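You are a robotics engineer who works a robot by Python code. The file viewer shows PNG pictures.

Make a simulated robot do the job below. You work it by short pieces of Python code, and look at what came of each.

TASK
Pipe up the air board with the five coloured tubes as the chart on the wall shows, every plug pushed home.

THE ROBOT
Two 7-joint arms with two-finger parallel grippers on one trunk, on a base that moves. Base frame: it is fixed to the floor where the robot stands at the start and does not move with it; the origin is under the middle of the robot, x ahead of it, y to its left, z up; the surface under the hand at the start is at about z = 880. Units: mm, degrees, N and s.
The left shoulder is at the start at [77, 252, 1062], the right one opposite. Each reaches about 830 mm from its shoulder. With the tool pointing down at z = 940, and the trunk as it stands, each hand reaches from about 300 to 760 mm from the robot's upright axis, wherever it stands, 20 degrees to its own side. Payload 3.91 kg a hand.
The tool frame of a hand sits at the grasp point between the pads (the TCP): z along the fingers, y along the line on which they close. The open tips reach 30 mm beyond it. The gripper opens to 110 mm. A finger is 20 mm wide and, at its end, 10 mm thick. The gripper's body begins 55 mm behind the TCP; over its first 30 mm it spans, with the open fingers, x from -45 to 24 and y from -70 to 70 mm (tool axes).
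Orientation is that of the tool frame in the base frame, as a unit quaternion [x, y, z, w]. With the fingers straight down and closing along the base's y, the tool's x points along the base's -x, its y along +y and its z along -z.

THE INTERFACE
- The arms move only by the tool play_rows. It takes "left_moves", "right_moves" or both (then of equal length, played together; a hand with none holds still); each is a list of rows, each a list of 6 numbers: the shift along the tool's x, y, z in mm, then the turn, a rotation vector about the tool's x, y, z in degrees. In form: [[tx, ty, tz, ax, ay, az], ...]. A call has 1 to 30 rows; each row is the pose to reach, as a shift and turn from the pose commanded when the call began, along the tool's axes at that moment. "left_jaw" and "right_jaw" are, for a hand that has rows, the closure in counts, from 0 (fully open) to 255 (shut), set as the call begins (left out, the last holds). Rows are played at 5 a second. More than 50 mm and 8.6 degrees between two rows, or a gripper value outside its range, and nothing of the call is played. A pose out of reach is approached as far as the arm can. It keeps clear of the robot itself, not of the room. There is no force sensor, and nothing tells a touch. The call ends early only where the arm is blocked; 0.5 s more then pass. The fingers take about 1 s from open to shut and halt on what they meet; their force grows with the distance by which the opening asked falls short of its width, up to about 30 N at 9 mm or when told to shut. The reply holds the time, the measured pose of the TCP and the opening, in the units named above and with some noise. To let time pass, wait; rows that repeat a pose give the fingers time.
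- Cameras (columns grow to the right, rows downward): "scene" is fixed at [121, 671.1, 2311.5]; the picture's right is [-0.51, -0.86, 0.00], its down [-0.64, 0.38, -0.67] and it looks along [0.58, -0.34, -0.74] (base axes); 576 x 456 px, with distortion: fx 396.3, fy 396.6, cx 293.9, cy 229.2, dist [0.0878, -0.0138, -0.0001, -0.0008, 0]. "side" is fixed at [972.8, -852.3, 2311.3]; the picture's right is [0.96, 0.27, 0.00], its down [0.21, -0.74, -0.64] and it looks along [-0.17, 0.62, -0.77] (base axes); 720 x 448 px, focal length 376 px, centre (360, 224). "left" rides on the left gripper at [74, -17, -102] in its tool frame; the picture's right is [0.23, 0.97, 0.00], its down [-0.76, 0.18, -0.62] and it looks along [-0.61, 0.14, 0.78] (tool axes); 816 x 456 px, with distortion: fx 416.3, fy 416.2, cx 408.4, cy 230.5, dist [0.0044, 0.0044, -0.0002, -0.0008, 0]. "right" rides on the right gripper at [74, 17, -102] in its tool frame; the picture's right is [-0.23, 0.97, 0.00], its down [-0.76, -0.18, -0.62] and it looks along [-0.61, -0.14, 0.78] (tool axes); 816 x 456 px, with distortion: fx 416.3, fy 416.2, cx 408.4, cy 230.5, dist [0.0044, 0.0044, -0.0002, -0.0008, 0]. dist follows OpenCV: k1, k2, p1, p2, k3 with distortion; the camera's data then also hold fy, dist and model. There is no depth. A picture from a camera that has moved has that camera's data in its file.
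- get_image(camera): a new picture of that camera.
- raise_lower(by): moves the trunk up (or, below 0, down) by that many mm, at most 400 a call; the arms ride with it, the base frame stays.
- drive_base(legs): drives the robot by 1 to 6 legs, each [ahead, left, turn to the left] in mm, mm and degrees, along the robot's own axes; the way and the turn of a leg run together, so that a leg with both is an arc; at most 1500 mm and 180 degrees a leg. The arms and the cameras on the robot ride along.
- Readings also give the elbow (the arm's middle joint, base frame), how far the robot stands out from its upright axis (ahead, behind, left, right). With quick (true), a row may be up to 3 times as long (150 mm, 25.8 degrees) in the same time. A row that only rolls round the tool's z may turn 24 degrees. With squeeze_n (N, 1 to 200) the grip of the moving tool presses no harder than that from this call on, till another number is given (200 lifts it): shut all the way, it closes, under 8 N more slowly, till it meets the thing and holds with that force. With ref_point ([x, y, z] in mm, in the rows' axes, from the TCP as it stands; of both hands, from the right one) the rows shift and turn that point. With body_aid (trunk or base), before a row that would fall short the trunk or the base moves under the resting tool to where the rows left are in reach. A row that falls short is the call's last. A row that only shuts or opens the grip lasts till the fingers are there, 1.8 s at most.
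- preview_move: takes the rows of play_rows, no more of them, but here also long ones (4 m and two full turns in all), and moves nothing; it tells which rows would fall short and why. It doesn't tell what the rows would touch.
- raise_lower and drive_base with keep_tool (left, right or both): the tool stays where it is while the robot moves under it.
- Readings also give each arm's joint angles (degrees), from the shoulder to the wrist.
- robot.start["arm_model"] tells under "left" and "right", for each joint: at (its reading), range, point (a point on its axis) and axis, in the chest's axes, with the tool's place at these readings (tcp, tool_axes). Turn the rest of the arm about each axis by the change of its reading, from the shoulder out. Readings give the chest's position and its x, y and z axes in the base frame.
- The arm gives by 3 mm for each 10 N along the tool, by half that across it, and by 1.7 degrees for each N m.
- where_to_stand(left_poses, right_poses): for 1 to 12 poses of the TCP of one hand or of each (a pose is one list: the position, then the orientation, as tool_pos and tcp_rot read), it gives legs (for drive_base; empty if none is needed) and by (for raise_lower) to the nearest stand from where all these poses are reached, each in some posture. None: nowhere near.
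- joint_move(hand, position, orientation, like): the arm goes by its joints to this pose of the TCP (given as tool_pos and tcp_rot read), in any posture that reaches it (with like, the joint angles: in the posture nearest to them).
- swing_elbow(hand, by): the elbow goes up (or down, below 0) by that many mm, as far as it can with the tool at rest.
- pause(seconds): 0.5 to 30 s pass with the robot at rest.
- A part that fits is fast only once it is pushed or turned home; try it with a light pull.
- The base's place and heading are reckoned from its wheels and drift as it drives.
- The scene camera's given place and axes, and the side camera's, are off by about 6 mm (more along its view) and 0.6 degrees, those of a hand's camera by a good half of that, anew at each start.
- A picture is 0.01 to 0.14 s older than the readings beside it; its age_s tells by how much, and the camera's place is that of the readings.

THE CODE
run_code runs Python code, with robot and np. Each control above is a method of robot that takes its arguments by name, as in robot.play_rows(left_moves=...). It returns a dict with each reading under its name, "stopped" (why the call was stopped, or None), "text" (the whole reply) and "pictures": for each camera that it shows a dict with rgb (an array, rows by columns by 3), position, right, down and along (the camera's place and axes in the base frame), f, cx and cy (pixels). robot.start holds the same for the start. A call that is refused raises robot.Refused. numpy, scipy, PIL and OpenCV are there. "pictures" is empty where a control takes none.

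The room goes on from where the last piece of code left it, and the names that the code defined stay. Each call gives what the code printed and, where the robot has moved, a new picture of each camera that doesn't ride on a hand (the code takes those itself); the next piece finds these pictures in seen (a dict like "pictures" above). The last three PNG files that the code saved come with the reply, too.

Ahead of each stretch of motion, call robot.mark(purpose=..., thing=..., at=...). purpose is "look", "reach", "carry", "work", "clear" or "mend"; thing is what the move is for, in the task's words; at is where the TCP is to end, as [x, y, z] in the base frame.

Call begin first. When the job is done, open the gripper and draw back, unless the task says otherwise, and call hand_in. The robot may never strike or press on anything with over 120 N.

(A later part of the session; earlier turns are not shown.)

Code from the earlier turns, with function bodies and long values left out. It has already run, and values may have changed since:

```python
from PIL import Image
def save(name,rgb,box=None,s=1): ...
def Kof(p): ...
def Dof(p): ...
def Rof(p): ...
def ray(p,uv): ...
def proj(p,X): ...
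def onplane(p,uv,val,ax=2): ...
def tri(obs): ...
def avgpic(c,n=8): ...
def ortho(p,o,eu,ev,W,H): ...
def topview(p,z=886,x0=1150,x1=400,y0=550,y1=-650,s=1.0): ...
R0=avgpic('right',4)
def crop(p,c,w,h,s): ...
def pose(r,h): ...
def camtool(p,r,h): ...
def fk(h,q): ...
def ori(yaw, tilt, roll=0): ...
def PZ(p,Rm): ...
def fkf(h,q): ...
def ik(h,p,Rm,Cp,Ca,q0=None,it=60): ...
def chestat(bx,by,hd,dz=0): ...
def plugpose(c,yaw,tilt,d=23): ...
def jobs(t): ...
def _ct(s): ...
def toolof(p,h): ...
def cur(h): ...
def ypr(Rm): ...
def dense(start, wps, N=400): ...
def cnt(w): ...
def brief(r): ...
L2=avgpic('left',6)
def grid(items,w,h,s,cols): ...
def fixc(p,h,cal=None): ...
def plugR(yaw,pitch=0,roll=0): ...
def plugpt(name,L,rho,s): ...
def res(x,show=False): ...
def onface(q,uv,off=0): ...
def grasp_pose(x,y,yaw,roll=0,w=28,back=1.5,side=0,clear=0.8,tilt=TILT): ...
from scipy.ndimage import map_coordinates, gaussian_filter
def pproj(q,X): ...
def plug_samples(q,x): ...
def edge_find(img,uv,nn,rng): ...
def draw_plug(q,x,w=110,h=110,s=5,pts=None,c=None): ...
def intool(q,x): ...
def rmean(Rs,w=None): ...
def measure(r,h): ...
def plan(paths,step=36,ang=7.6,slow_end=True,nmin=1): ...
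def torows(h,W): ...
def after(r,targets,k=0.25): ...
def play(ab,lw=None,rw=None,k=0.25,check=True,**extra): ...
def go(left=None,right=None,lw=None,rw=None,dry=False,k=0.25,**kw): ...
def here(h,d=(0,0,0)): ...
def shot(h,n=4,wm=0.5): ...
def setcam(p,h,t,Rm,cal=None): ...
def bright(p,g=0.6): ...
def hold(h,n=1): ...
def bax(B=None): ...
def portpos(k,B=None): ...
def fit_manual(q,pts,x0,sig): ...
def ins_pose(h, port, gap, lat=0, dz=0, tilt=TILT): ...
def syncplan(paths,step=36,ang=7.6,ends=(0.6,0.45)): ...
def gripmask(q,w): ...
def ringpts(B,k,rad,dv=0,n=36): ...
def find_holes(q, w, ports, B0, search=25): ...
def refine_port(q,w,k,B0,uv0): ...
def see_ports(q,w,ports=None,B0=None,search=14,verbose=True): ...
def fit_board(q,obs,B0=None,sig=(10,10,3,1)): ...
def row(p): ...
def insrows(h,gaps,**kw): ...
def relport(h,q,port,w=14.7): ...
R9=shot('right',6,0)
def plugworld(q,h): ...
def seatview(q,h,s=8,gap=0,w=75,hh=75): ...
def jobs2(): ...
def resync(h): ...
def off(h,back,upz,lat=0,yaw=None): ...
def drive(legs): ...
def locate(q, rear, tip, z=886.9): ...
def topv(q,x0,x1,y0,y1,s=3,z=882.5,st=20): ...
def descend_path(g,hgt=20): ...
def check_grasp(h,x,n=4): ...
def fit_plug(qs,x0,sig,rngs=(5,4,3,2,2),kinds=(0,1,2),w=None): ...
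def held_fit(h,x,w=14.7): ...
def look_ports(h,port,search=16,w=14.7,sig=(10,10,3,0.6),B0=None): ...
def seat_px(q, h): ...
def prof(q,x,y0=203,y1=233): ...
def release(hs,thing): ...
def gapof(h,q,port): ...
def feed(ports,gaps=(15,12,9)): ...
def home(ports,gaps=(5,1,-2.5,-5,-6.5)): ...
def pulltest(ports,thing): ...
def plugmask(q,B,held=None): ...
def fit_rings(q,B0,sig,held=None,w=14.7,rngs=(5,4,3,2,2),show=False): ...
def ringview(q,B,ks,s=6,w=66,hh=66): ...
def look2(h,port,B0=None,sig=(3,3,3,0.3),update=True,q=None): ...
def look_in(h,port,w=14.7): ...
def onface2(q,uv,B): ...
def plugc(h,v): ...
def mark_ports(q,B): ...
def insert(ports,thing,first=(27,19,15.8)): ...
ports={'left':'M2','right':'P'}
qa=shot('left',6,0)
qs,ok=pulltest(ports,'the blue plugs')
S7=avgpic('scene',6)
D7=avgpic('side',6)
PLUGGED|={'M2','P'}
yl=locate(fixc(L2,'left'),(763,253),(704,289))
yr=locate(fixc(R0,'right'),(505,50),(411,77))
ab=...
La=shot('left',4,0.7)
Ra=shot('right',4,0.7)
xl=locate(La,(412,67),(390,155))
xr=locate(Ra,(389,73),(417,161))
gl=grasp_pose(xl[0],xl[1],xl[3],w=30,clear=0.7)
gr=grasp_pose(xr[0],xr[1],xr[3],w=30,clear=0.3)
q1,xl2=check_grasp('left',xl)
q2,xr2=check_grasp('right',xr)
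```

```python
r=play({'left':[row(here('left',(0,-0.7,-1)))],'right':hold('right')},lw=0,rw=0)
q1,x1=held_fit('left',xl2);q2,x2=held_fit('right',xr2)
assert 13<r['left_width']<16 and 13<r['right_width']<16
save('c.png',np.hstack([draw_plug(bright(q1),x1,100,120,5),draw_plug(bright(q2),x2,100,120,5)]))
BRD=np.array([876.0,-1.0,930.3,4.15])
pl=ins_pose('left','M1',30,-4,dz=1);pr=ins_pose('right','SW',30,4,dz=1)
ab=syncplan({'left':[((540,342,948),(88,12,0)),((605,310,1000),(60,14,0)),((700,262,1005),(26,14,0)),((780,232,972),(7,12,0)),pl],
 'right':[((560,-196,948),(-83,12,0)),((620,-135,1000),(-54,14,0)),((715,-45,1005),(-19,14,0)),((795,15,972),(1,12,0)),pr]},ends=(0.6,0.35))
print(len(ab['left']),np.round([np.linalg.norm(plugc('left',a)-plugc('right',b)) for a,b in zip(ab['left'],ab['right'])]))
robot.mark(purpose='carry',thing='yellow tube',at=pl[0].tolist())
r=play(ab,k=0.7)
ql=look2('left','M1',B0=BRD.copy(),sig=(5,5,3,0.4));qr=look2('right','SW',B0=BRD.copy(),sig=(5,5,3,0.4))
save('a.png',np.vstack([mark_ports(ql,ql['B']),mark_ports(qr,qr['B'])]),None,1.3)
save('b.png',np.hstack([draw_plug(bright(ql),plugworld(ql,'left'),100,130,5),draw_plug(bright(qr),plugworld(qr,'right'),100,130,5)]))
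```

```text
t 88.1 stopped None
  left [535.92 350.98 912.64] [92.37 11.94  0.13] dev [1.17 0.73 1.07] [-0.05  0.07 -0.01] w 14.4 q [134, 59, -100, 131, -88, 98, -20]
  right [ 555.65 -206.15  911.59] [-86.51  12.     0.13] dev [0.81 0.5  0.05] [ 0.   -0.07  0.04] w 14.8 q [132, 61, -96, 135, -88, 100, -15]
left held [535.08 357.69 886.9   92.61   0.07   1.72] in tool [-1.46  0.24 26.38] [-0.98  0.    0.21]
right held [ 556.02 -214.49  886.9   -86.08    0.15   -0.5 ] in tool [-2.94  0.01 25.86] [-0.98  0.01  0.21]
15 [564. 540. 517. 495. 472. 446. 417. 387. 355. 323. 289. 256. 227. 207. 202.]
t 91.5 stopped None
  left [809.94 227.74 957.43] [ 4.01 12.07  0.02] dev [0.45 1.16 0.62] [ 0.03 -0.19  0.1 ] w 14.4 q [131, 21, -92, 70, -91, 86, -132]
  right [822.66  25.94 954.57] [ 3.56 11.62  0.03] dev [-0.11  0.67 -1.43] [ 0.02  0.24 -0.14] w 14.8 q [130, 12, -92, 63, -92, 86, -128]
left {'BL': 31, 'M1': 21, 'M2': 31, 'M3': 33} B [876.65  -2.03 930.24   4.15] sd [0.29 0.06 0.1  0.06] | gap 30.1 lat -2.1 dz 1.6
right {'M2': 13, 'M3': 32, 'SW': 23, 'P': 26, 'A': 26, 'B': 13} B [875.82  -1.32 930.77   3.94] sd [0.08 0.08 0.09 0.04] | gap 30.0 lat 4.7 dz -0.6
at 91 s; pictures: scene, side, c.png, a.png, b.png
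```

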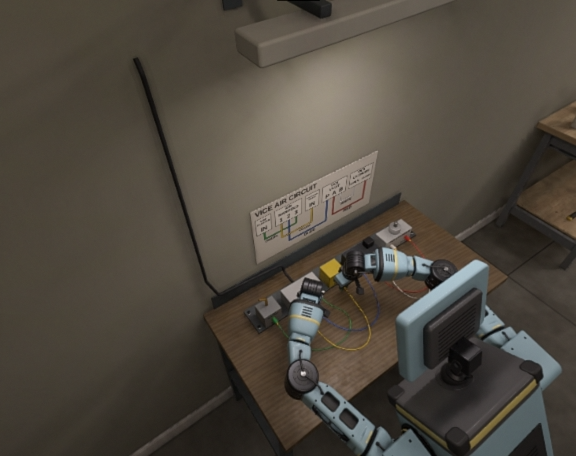

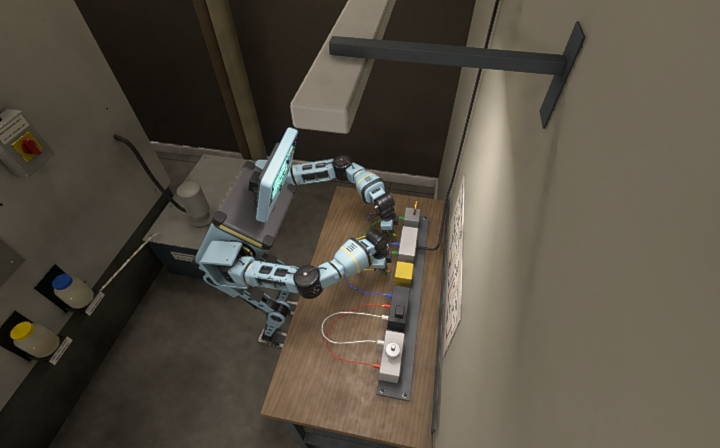

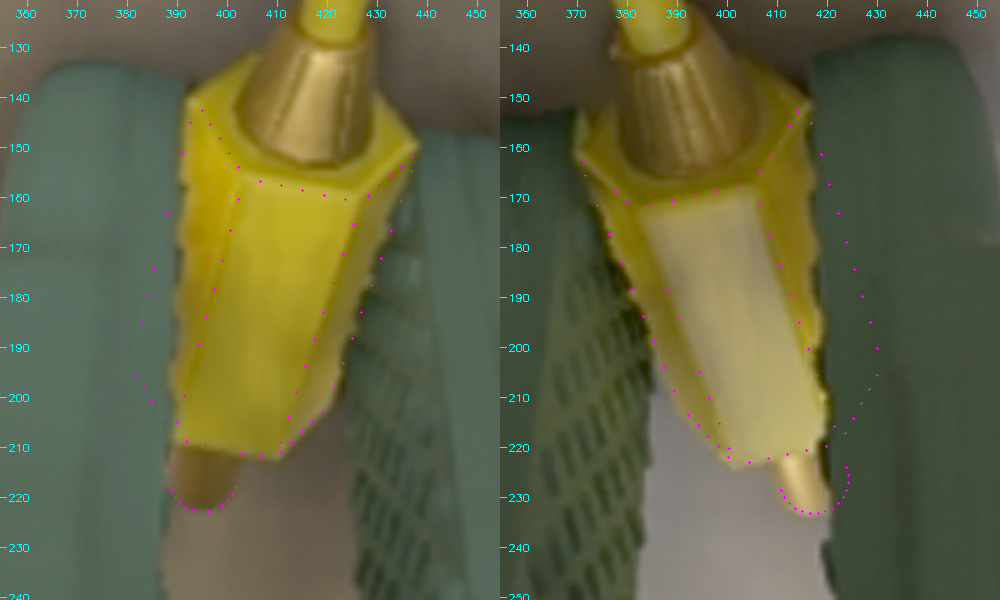

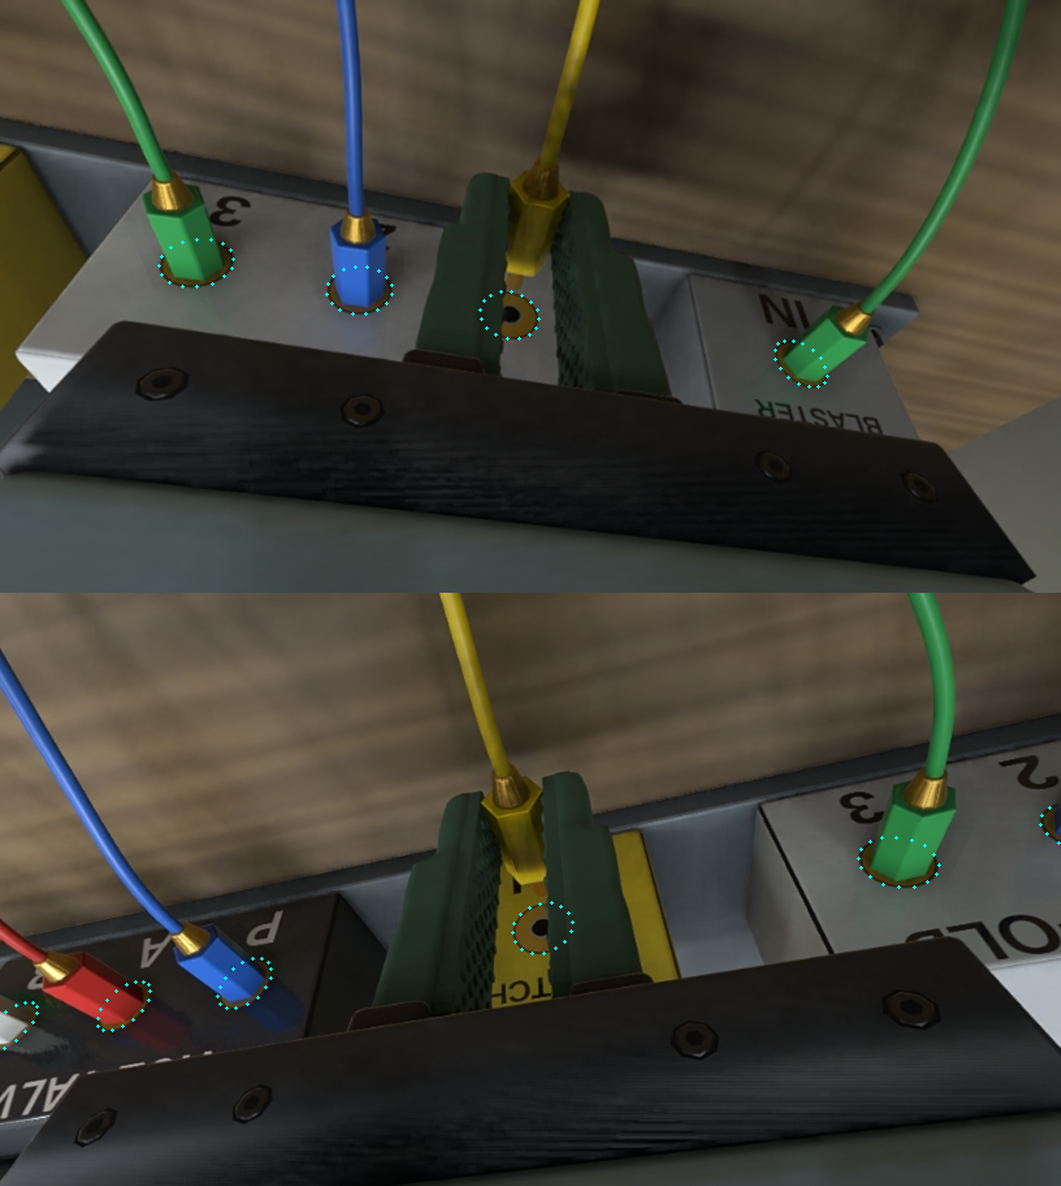

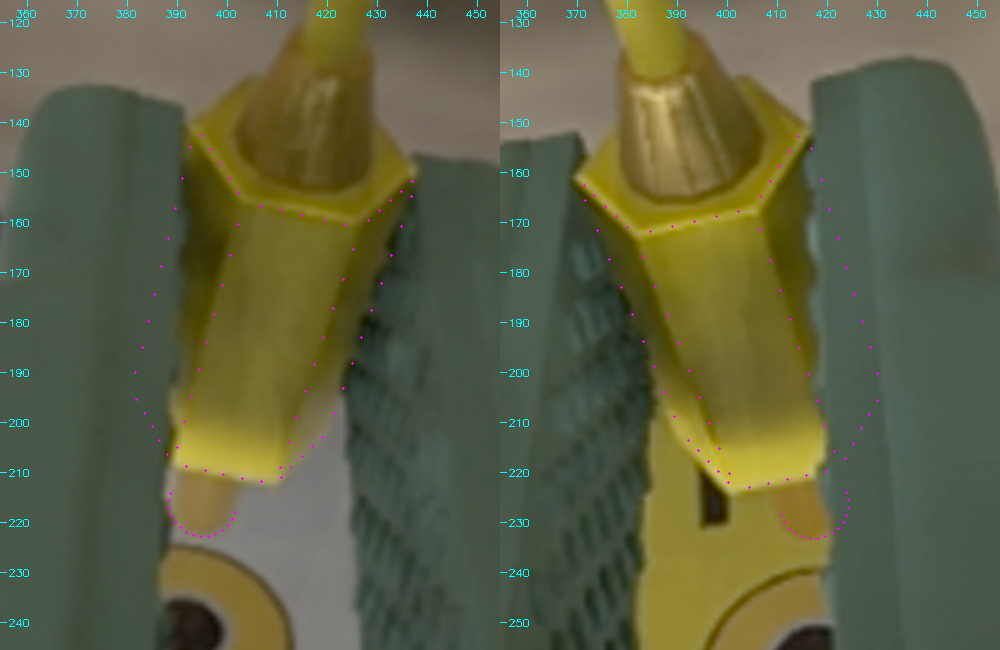

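```python
def home(ports,gaps=(5,1,-2.5,-5,-7)):
    r=play({h:insrows(h,gaps) for h in ports},k=0);qs={h:look_in(h,ports[h]) for h in ports}
    print('seat px',{h:round(float(seat_px(qs[h],h)),2) for h in ports});return qs
ports={'left':'M1','right':'SW'}
qs,ok=insert(ports,'yellow tube plugs into 1 and the switch IN',first=(24,19,16.3));print(ok)
save('b.png',np.hstack([crop(bright(q,0.5),(404,c),40,30,10) for q,c in ((qs['left'],213),(qs['right'],223),(R9,218))]))
for q,y0,x0_ in ((qs['left'],207,402),(qs['right'],217,405),(R9,212,405)):
    print(np.round(q['rgb'][y0:y0+16,x0_:x0_+3].astype(float).mean(1).T).astype(int))
```

```text
t 92.5 stopped None
  left [824.56 231.13 955.98] [ 4.1  11.75  0.25] dev [1.05 0.6  0.23] [0.24 0.15 0.19] w 14.4 q [130, 19, -93, 64, -91, 86, -135]
  right [835.82  21.84 954.94] [ 3.91 11.67  0.08] dev [-0.82 -0.12 -0.53] [0.07 0.2  0.21] w 14.8 q [130, 10, -92, 58, -92, 86, -132]
left {'BL': 32, 'M1': 17, 'M2': 31, 'M3': 33} B [875.58  -2.23 929.98   4.26] sd [0.24 0.06 0.09 0.05] | gap 14.8 lat 0.3 dz 0.2
right {'M3': 32, 'SW': 15, 'P': 27, 'A': 26, 'B': 9} B [875.51  -0.29 931.26   3.82] sd [0.08 0.09 0.11 0.04] | gap 16.2 lat -0.9 dz -0.6
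t 93.6 stopped None
  left [830.19 230.38 955.29] [ 4.18 11.68  0.26] dev [ 0.9  -0.45 -0.2 ] [0.24 0.21 0.27] w 14.4 q [130, 18, -93, 61, -91, 86, -136]
  right [843.43  22.31 954.37] [ 3.91 11.47 -0.01] dev [-0.23 -1.22 -1.59] [-0.04  0.38  0.21] w 14.8 q [130, 9, -92, 55, -92, 86, -133]
left {'BL': 30, 'M1': 16, 'M2': 32, 'M3': 33} B [876.22  -2.13 930.29   4.28] sd [0.23 0.05 0.09 0.05] | gap 9.6 lat 0.2 dz -0.4
right {'M3': 33, 'SW': 16, 'P': 26, 'A': 24} B [876.15  -0.65 931.22   3.85] sd [0.09 0.08 0.11 0.04] | gap 9.8 lat 0.5 dz -0.1
t 95.0 stopped None
  left [840.06 231.8  955.85] [ 4.03 10.76  0.44] dev [-5.18 -0.18  0.37] [0.36 1.14 0.12] w 14.4 q [130, 15, -92, 54, -91, 86, -141]
  right [853.9   22.91 954.78] [ 4.17 10.96 -0.02] dev [-5.73 -1.77 -1.18] [-0.08  0.89  0.47] w 14.8 q [129, 6, -92, 48, -91, 86, -138]
left {'BL': 14, 'M2': 6, 'M3': 11} B [876.22  -3.13 928.41   4.23] sd [0.38 0.12 0.17 0.09] | gap -5.8 lat 1.2 dz 1.2
right {'M3': 15, 'P': 8, 'A': 6} B [875.32   0.2  930.48   3.79] sd [0.14 0.16 0.18 0.07] | gap -6.8 lat -0.3 dz 0.5
seat px {'left': -0.53, 'right': -0.49}
True
[[44 46 48 47 40 28 27 29 28 18 26 36 37 38 38 39]
 [36 37 39 39 32 20 19 21 21 13 22 34 36 37 37 38]
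 [ 1  2  4  6  5  0  0  4  6  2 15 29 31 32 33 34]]
[[75 80 86 92 94 87 58 45 46 46 33 29 51 56 57 57]
 [62 67 73 78 81 74 46 33 34 35 24 21 43 48 48 47]
 [ 1  2  4  7 10 12  0  0  3  7  0  0  8  7  4  3]]
[[ 9  9  9 10 14 20 22 25 27 22 12 25 34 33 34 35]
 [35 34 33 32 30 27 21 21 22 18 10 27 37 36 37 38]
 [14 14 13 12 11  9  4  3  5  4  1 21 33 33 34 35]]
at 95 s; pictures: scene, side, a.png, b.png
```

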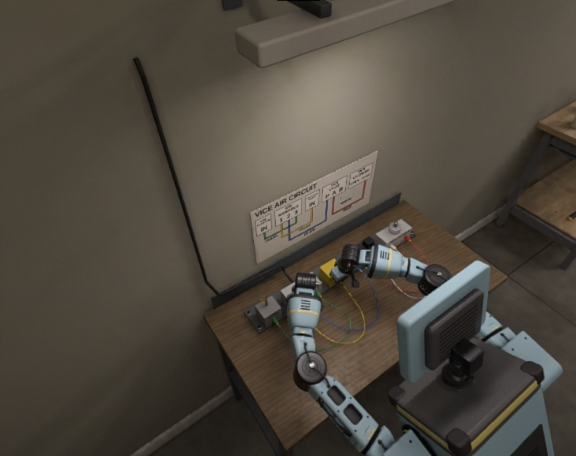

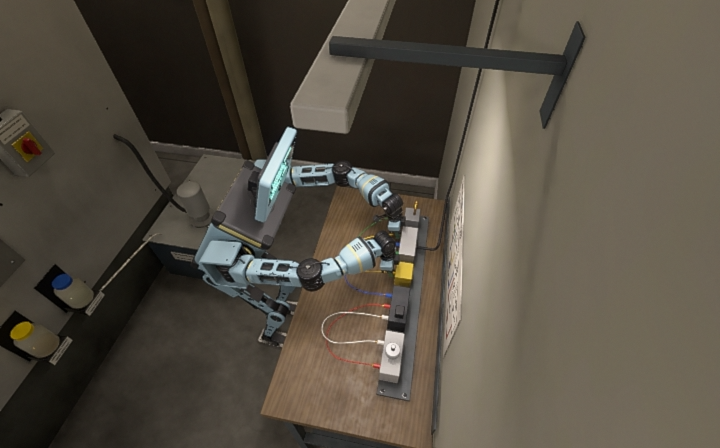

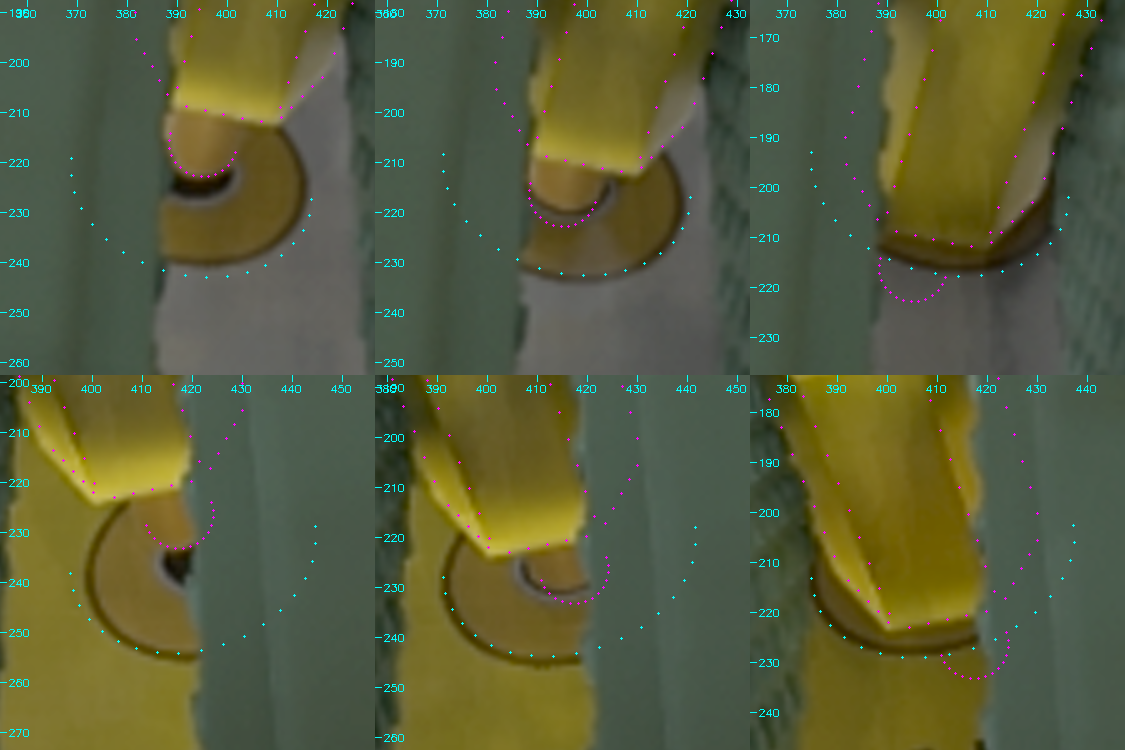

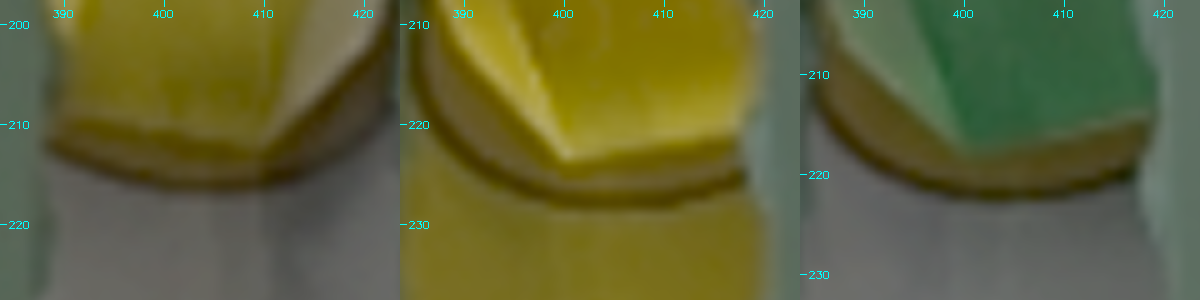

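```python
qs,ok=pulltest(ports,'the yellow plugs')
save('a.png',np.hstack([crop(bright(q,0.5),(404,c),40,30,10) for q,c in ((qs['left'],213),(qs['right'],223))]))
ps=[robot.get_image(camera='scene')['pictures']['scene'] for i in range(40)]
SA=dict(ps[0]);SA['rgb']=np.mean([p['rgb'] for p in ps],0).astype(np.float32)
im=ortho(SA,[1030+0.084*600,470-600,1290],[0.084*0.2,-0.2,0],[0,0,-0.2],900,620)
g=im.mean(2);g=np.clip((g-np.percentile(g,1))/(np.percentile(g,99.5)-np.percentile(g,1)),0,1)
save('b.png',(g*255).astype(np.uint8))
import glob;print(glob.glob('/usr/share/fonts/**/*.ttf',recursive=True)[:10])
```

```text
t 96.0 stopped None
  left [839.36 231.72 955.38] [ 4.11 11.9   0.23] dev [ 2.89  0.38 -0.1 ] [ 0.23 -0.01  0.19] w 14.4 q [130, 16, -92, 58, -91, 85, -138]
  right [853.43  22.87 954.59] [ 4.27 11.94  0.18] dev [ 2.58 -1.17 -1.37] [ 0.19 -0.07  0.57] w 14.8 q [129, 8, -92, 52, -92, 86, -135]
left {'BL': 30, 'M1': 5, 'M2': 32, 'M3': 33} B [873.55  -2.43 930.29   4.27] sd [0.22 0.06 0.09 0.05] | gap -0.3 lat 0.2 dz -0.3
right {'M3': 32, 'SW': 6, 'P': 25, 'A': 23} B [873.04  -0.57 931.95   4.09] sd [0.08 0.1  0.11 0.05] | gap -0.8 lat 0.4 dz -0.7
seat px under pull {'left': 0.03, 'right': 0.43}
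[]
at 96 s; pictures: scene, side, a.png, b.png
```

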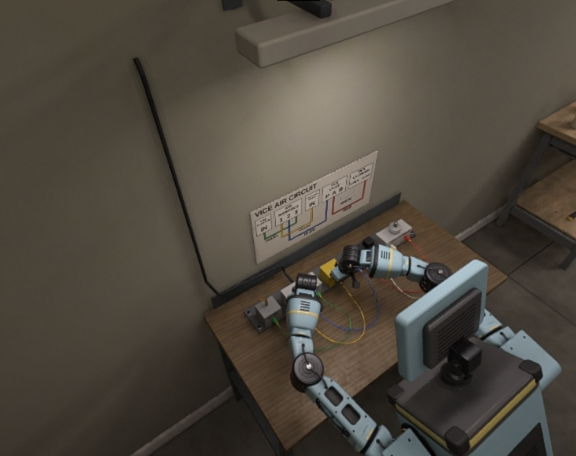

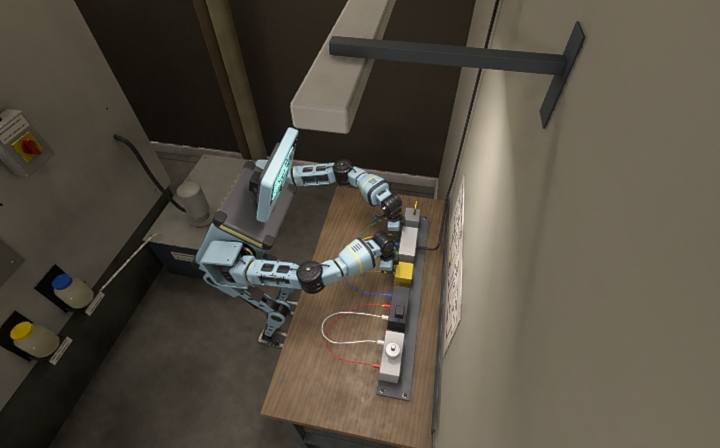

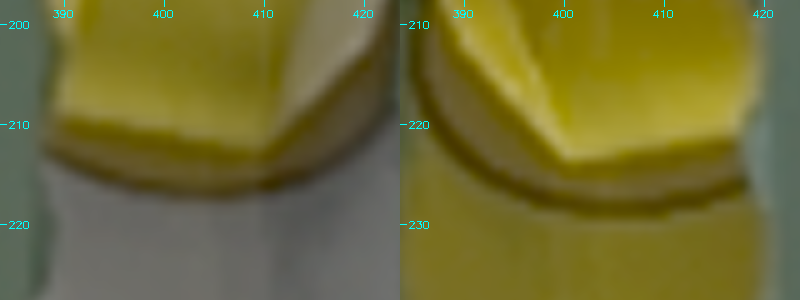

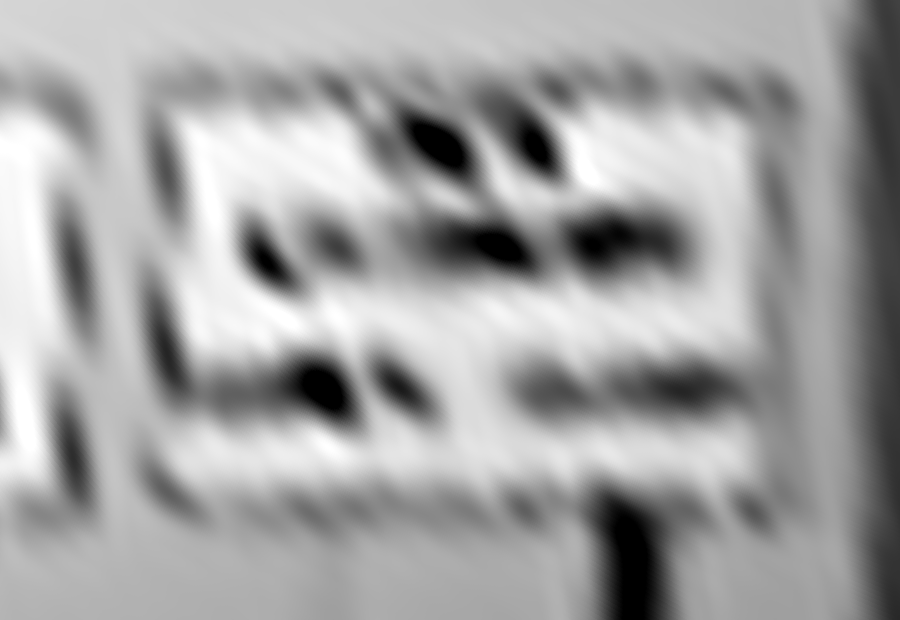

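```python
PLUGGED|={'M1','SW'}
r=release(['left','right'],'yellow tube')
La=shot('left',4);Ra=shot('right',4)
ab=syncplan({'left':[off('left',60,14,12),((620,275,1005),(4.3,12,0))],'right':[off('right',60,14,-25),((640,-150,1005),(4.3,12,0))]},ends=(0.6,0.5))
robot.mark(purpose='clear',thing='air board',at=[620,275,1005])
r=play(ab,lw=110,rw=110,k=0.7)
Lb=shot('left',4);Rb=shot('right',4)
save('a.png',np.vstack([np.hstack([La['rgb'][::-1,::-1],Ra['rgb'][::-1,::-1]]),np.hstack([Lb['rgb'][::-1,::-1],Rb['rgb'][::-1,::-1]])]))
S8=avgpic('scene',8);D8=avgpic('side',8)
save('b.png',np.hstack([crop(S8,(345,265),220,240,3),crop(D8,(385,305),160,240,3)]))
# chart label check: which word fits the left and the right label better
from PIL import ImageDraw,ImageFont
def word(t):
    f=ImageFont.load_default(120);im=Image.new('L',(700,220),0);ImageDraw.Draw(im).text((20,20),t,font=f,fill=255,stroke_width=3)
    a=np.array(im.crop(im.getbbox()));return a/255.
o_=np.array([1030+0.084*600,470-600,1290.]);eu=np.array([0.084*0.2,-0.2,0]);ev=np.array([0,0,-0.2]);nrm=np.cross(eu,ev)
def to_chart(uv):
    d=ray(SA,uv);t=((o_-SA['position'])@nrm)/(d@nrm);X=SA['position']+d*t[:,None]-o_;return np.c_[X@eu/(eu@eu),X@ev/(ev@ev)]
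U,Vv=np.meshgrid(np.arange(340,385),np.arange(160,195));uv=np.c_[U.ravel(),Vv.ravel()].astype(float);cc=to_chart(uv);gray=SA['rgb'].mean(2)[Vv.ravel(),U.ravel()]
sub=np.array([(a,b) for a in np.linspace(-1,1,9) for b in np.linspace(-1,1,9)])
for nm,(a0,a1,cx) in {'left':(215,465,318),'right':(480,735,628)}.items():
    m=(cc[:,0]>a0)&(cc[:,0]<a1)&(cc[:,1]>325)&(cc[:,1]<450);C_=to_chart((uv[m][:,None]+sub).reshape(-1,2)).reshape(m.sum(),-1,2);y=gray[m]
    for t in ('OPEN','CLAMP'):
        W_=word(t);best=0
        for sg in (0.35,0.55):
          wt=np.exp(-(sub**2).sum(1)/2/sg**2);wt/=wt.sum()
          for wd in range(220,271,10):
            s=W_.shape[1]/wd
            for dx in range(-20,21,4):
              for dy in range(378,401,4):
                p=map_coordinates(W_,[(C_[...,1]-dy)*s+W_.shape[0]/2,(C_[...,0]-cx-dx)*s+W_.shape[1]/2],order=0)@wt
                best=max(best,-np.corrcoef(p,y)[0,1])
        print(nm,t,round(best,3))
```

```text
t 97.3 stopped None
  left [825.83 230.45 979.58] [ 4.08 11.88  0.21] dev [ 1.33 -0.03  0.1 ] [0.21 0.01 0.17] w 30.7 q [132, 18, -92, 62, -90, 88, -136]
  right [836.2   21.59 978.99] [ 3.7  11.78 -0.22] dev [-2.68 -1.58 -0.98] [-0.22  0.06  0.  ] w 30.6 q [132, 10, -91, 57, -91, 88, -132]
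t 99.4 stopped None
  left [ 618.41  275.53 1005.33] [ 3.99 11.86 -0.12] dev [-1.59  0.53  0.33] [-0.13  0.13 -0.31] w 109.8 q [139, 47, -88, 118, -84, 93, -109]
  right [ 639.72 -148.96 1003.82] [ 4.15 12.    0.09] dev [-0.28  1.04 -1.18] [ 0.09  0.01 -0.15] w 109.9 q [139, 53, -88, 121, -84, 94, -112]
left OPEN 0.907
left CLAMP 0.841
right OPEN 0.926
right CLAMP 0.983
at 99 s; pictures: scene, side, a.png, b.png
```

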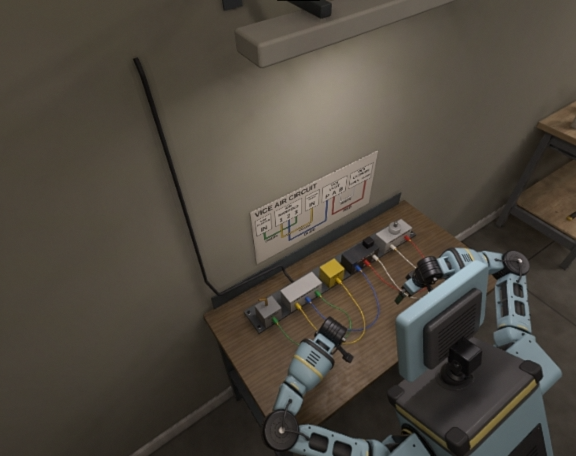

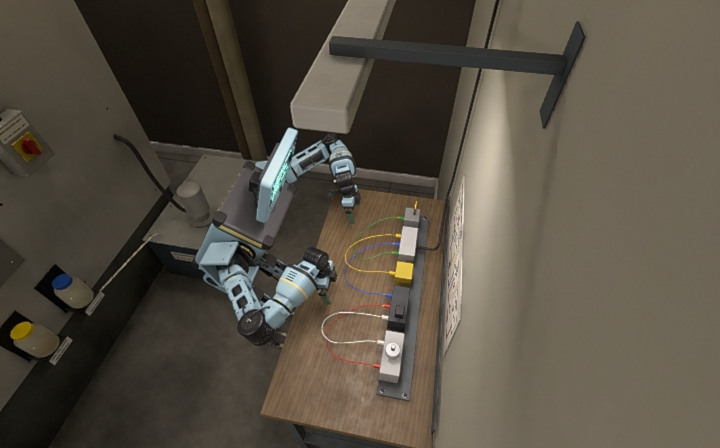

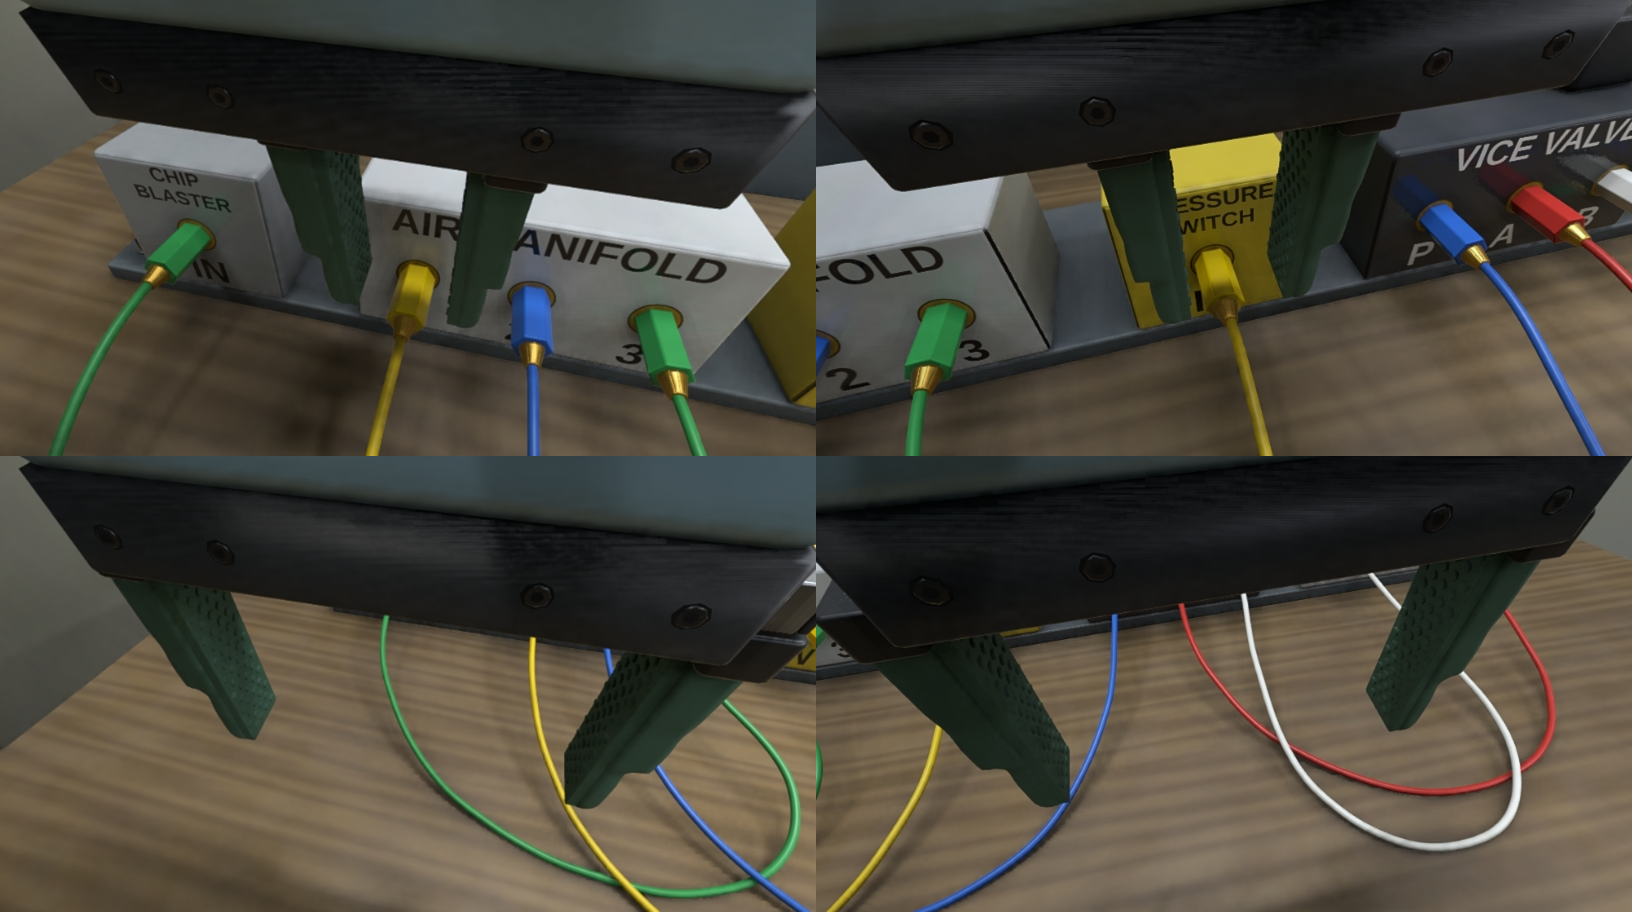

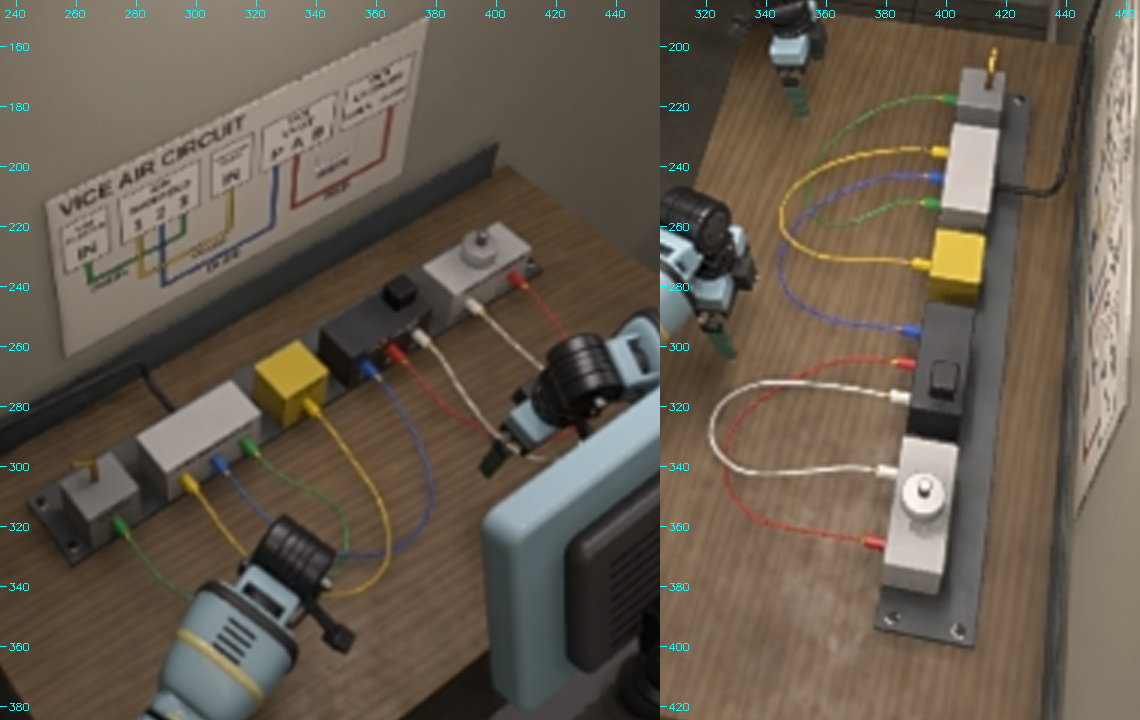

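Request:
hand_in()

```text
Handed in.
```

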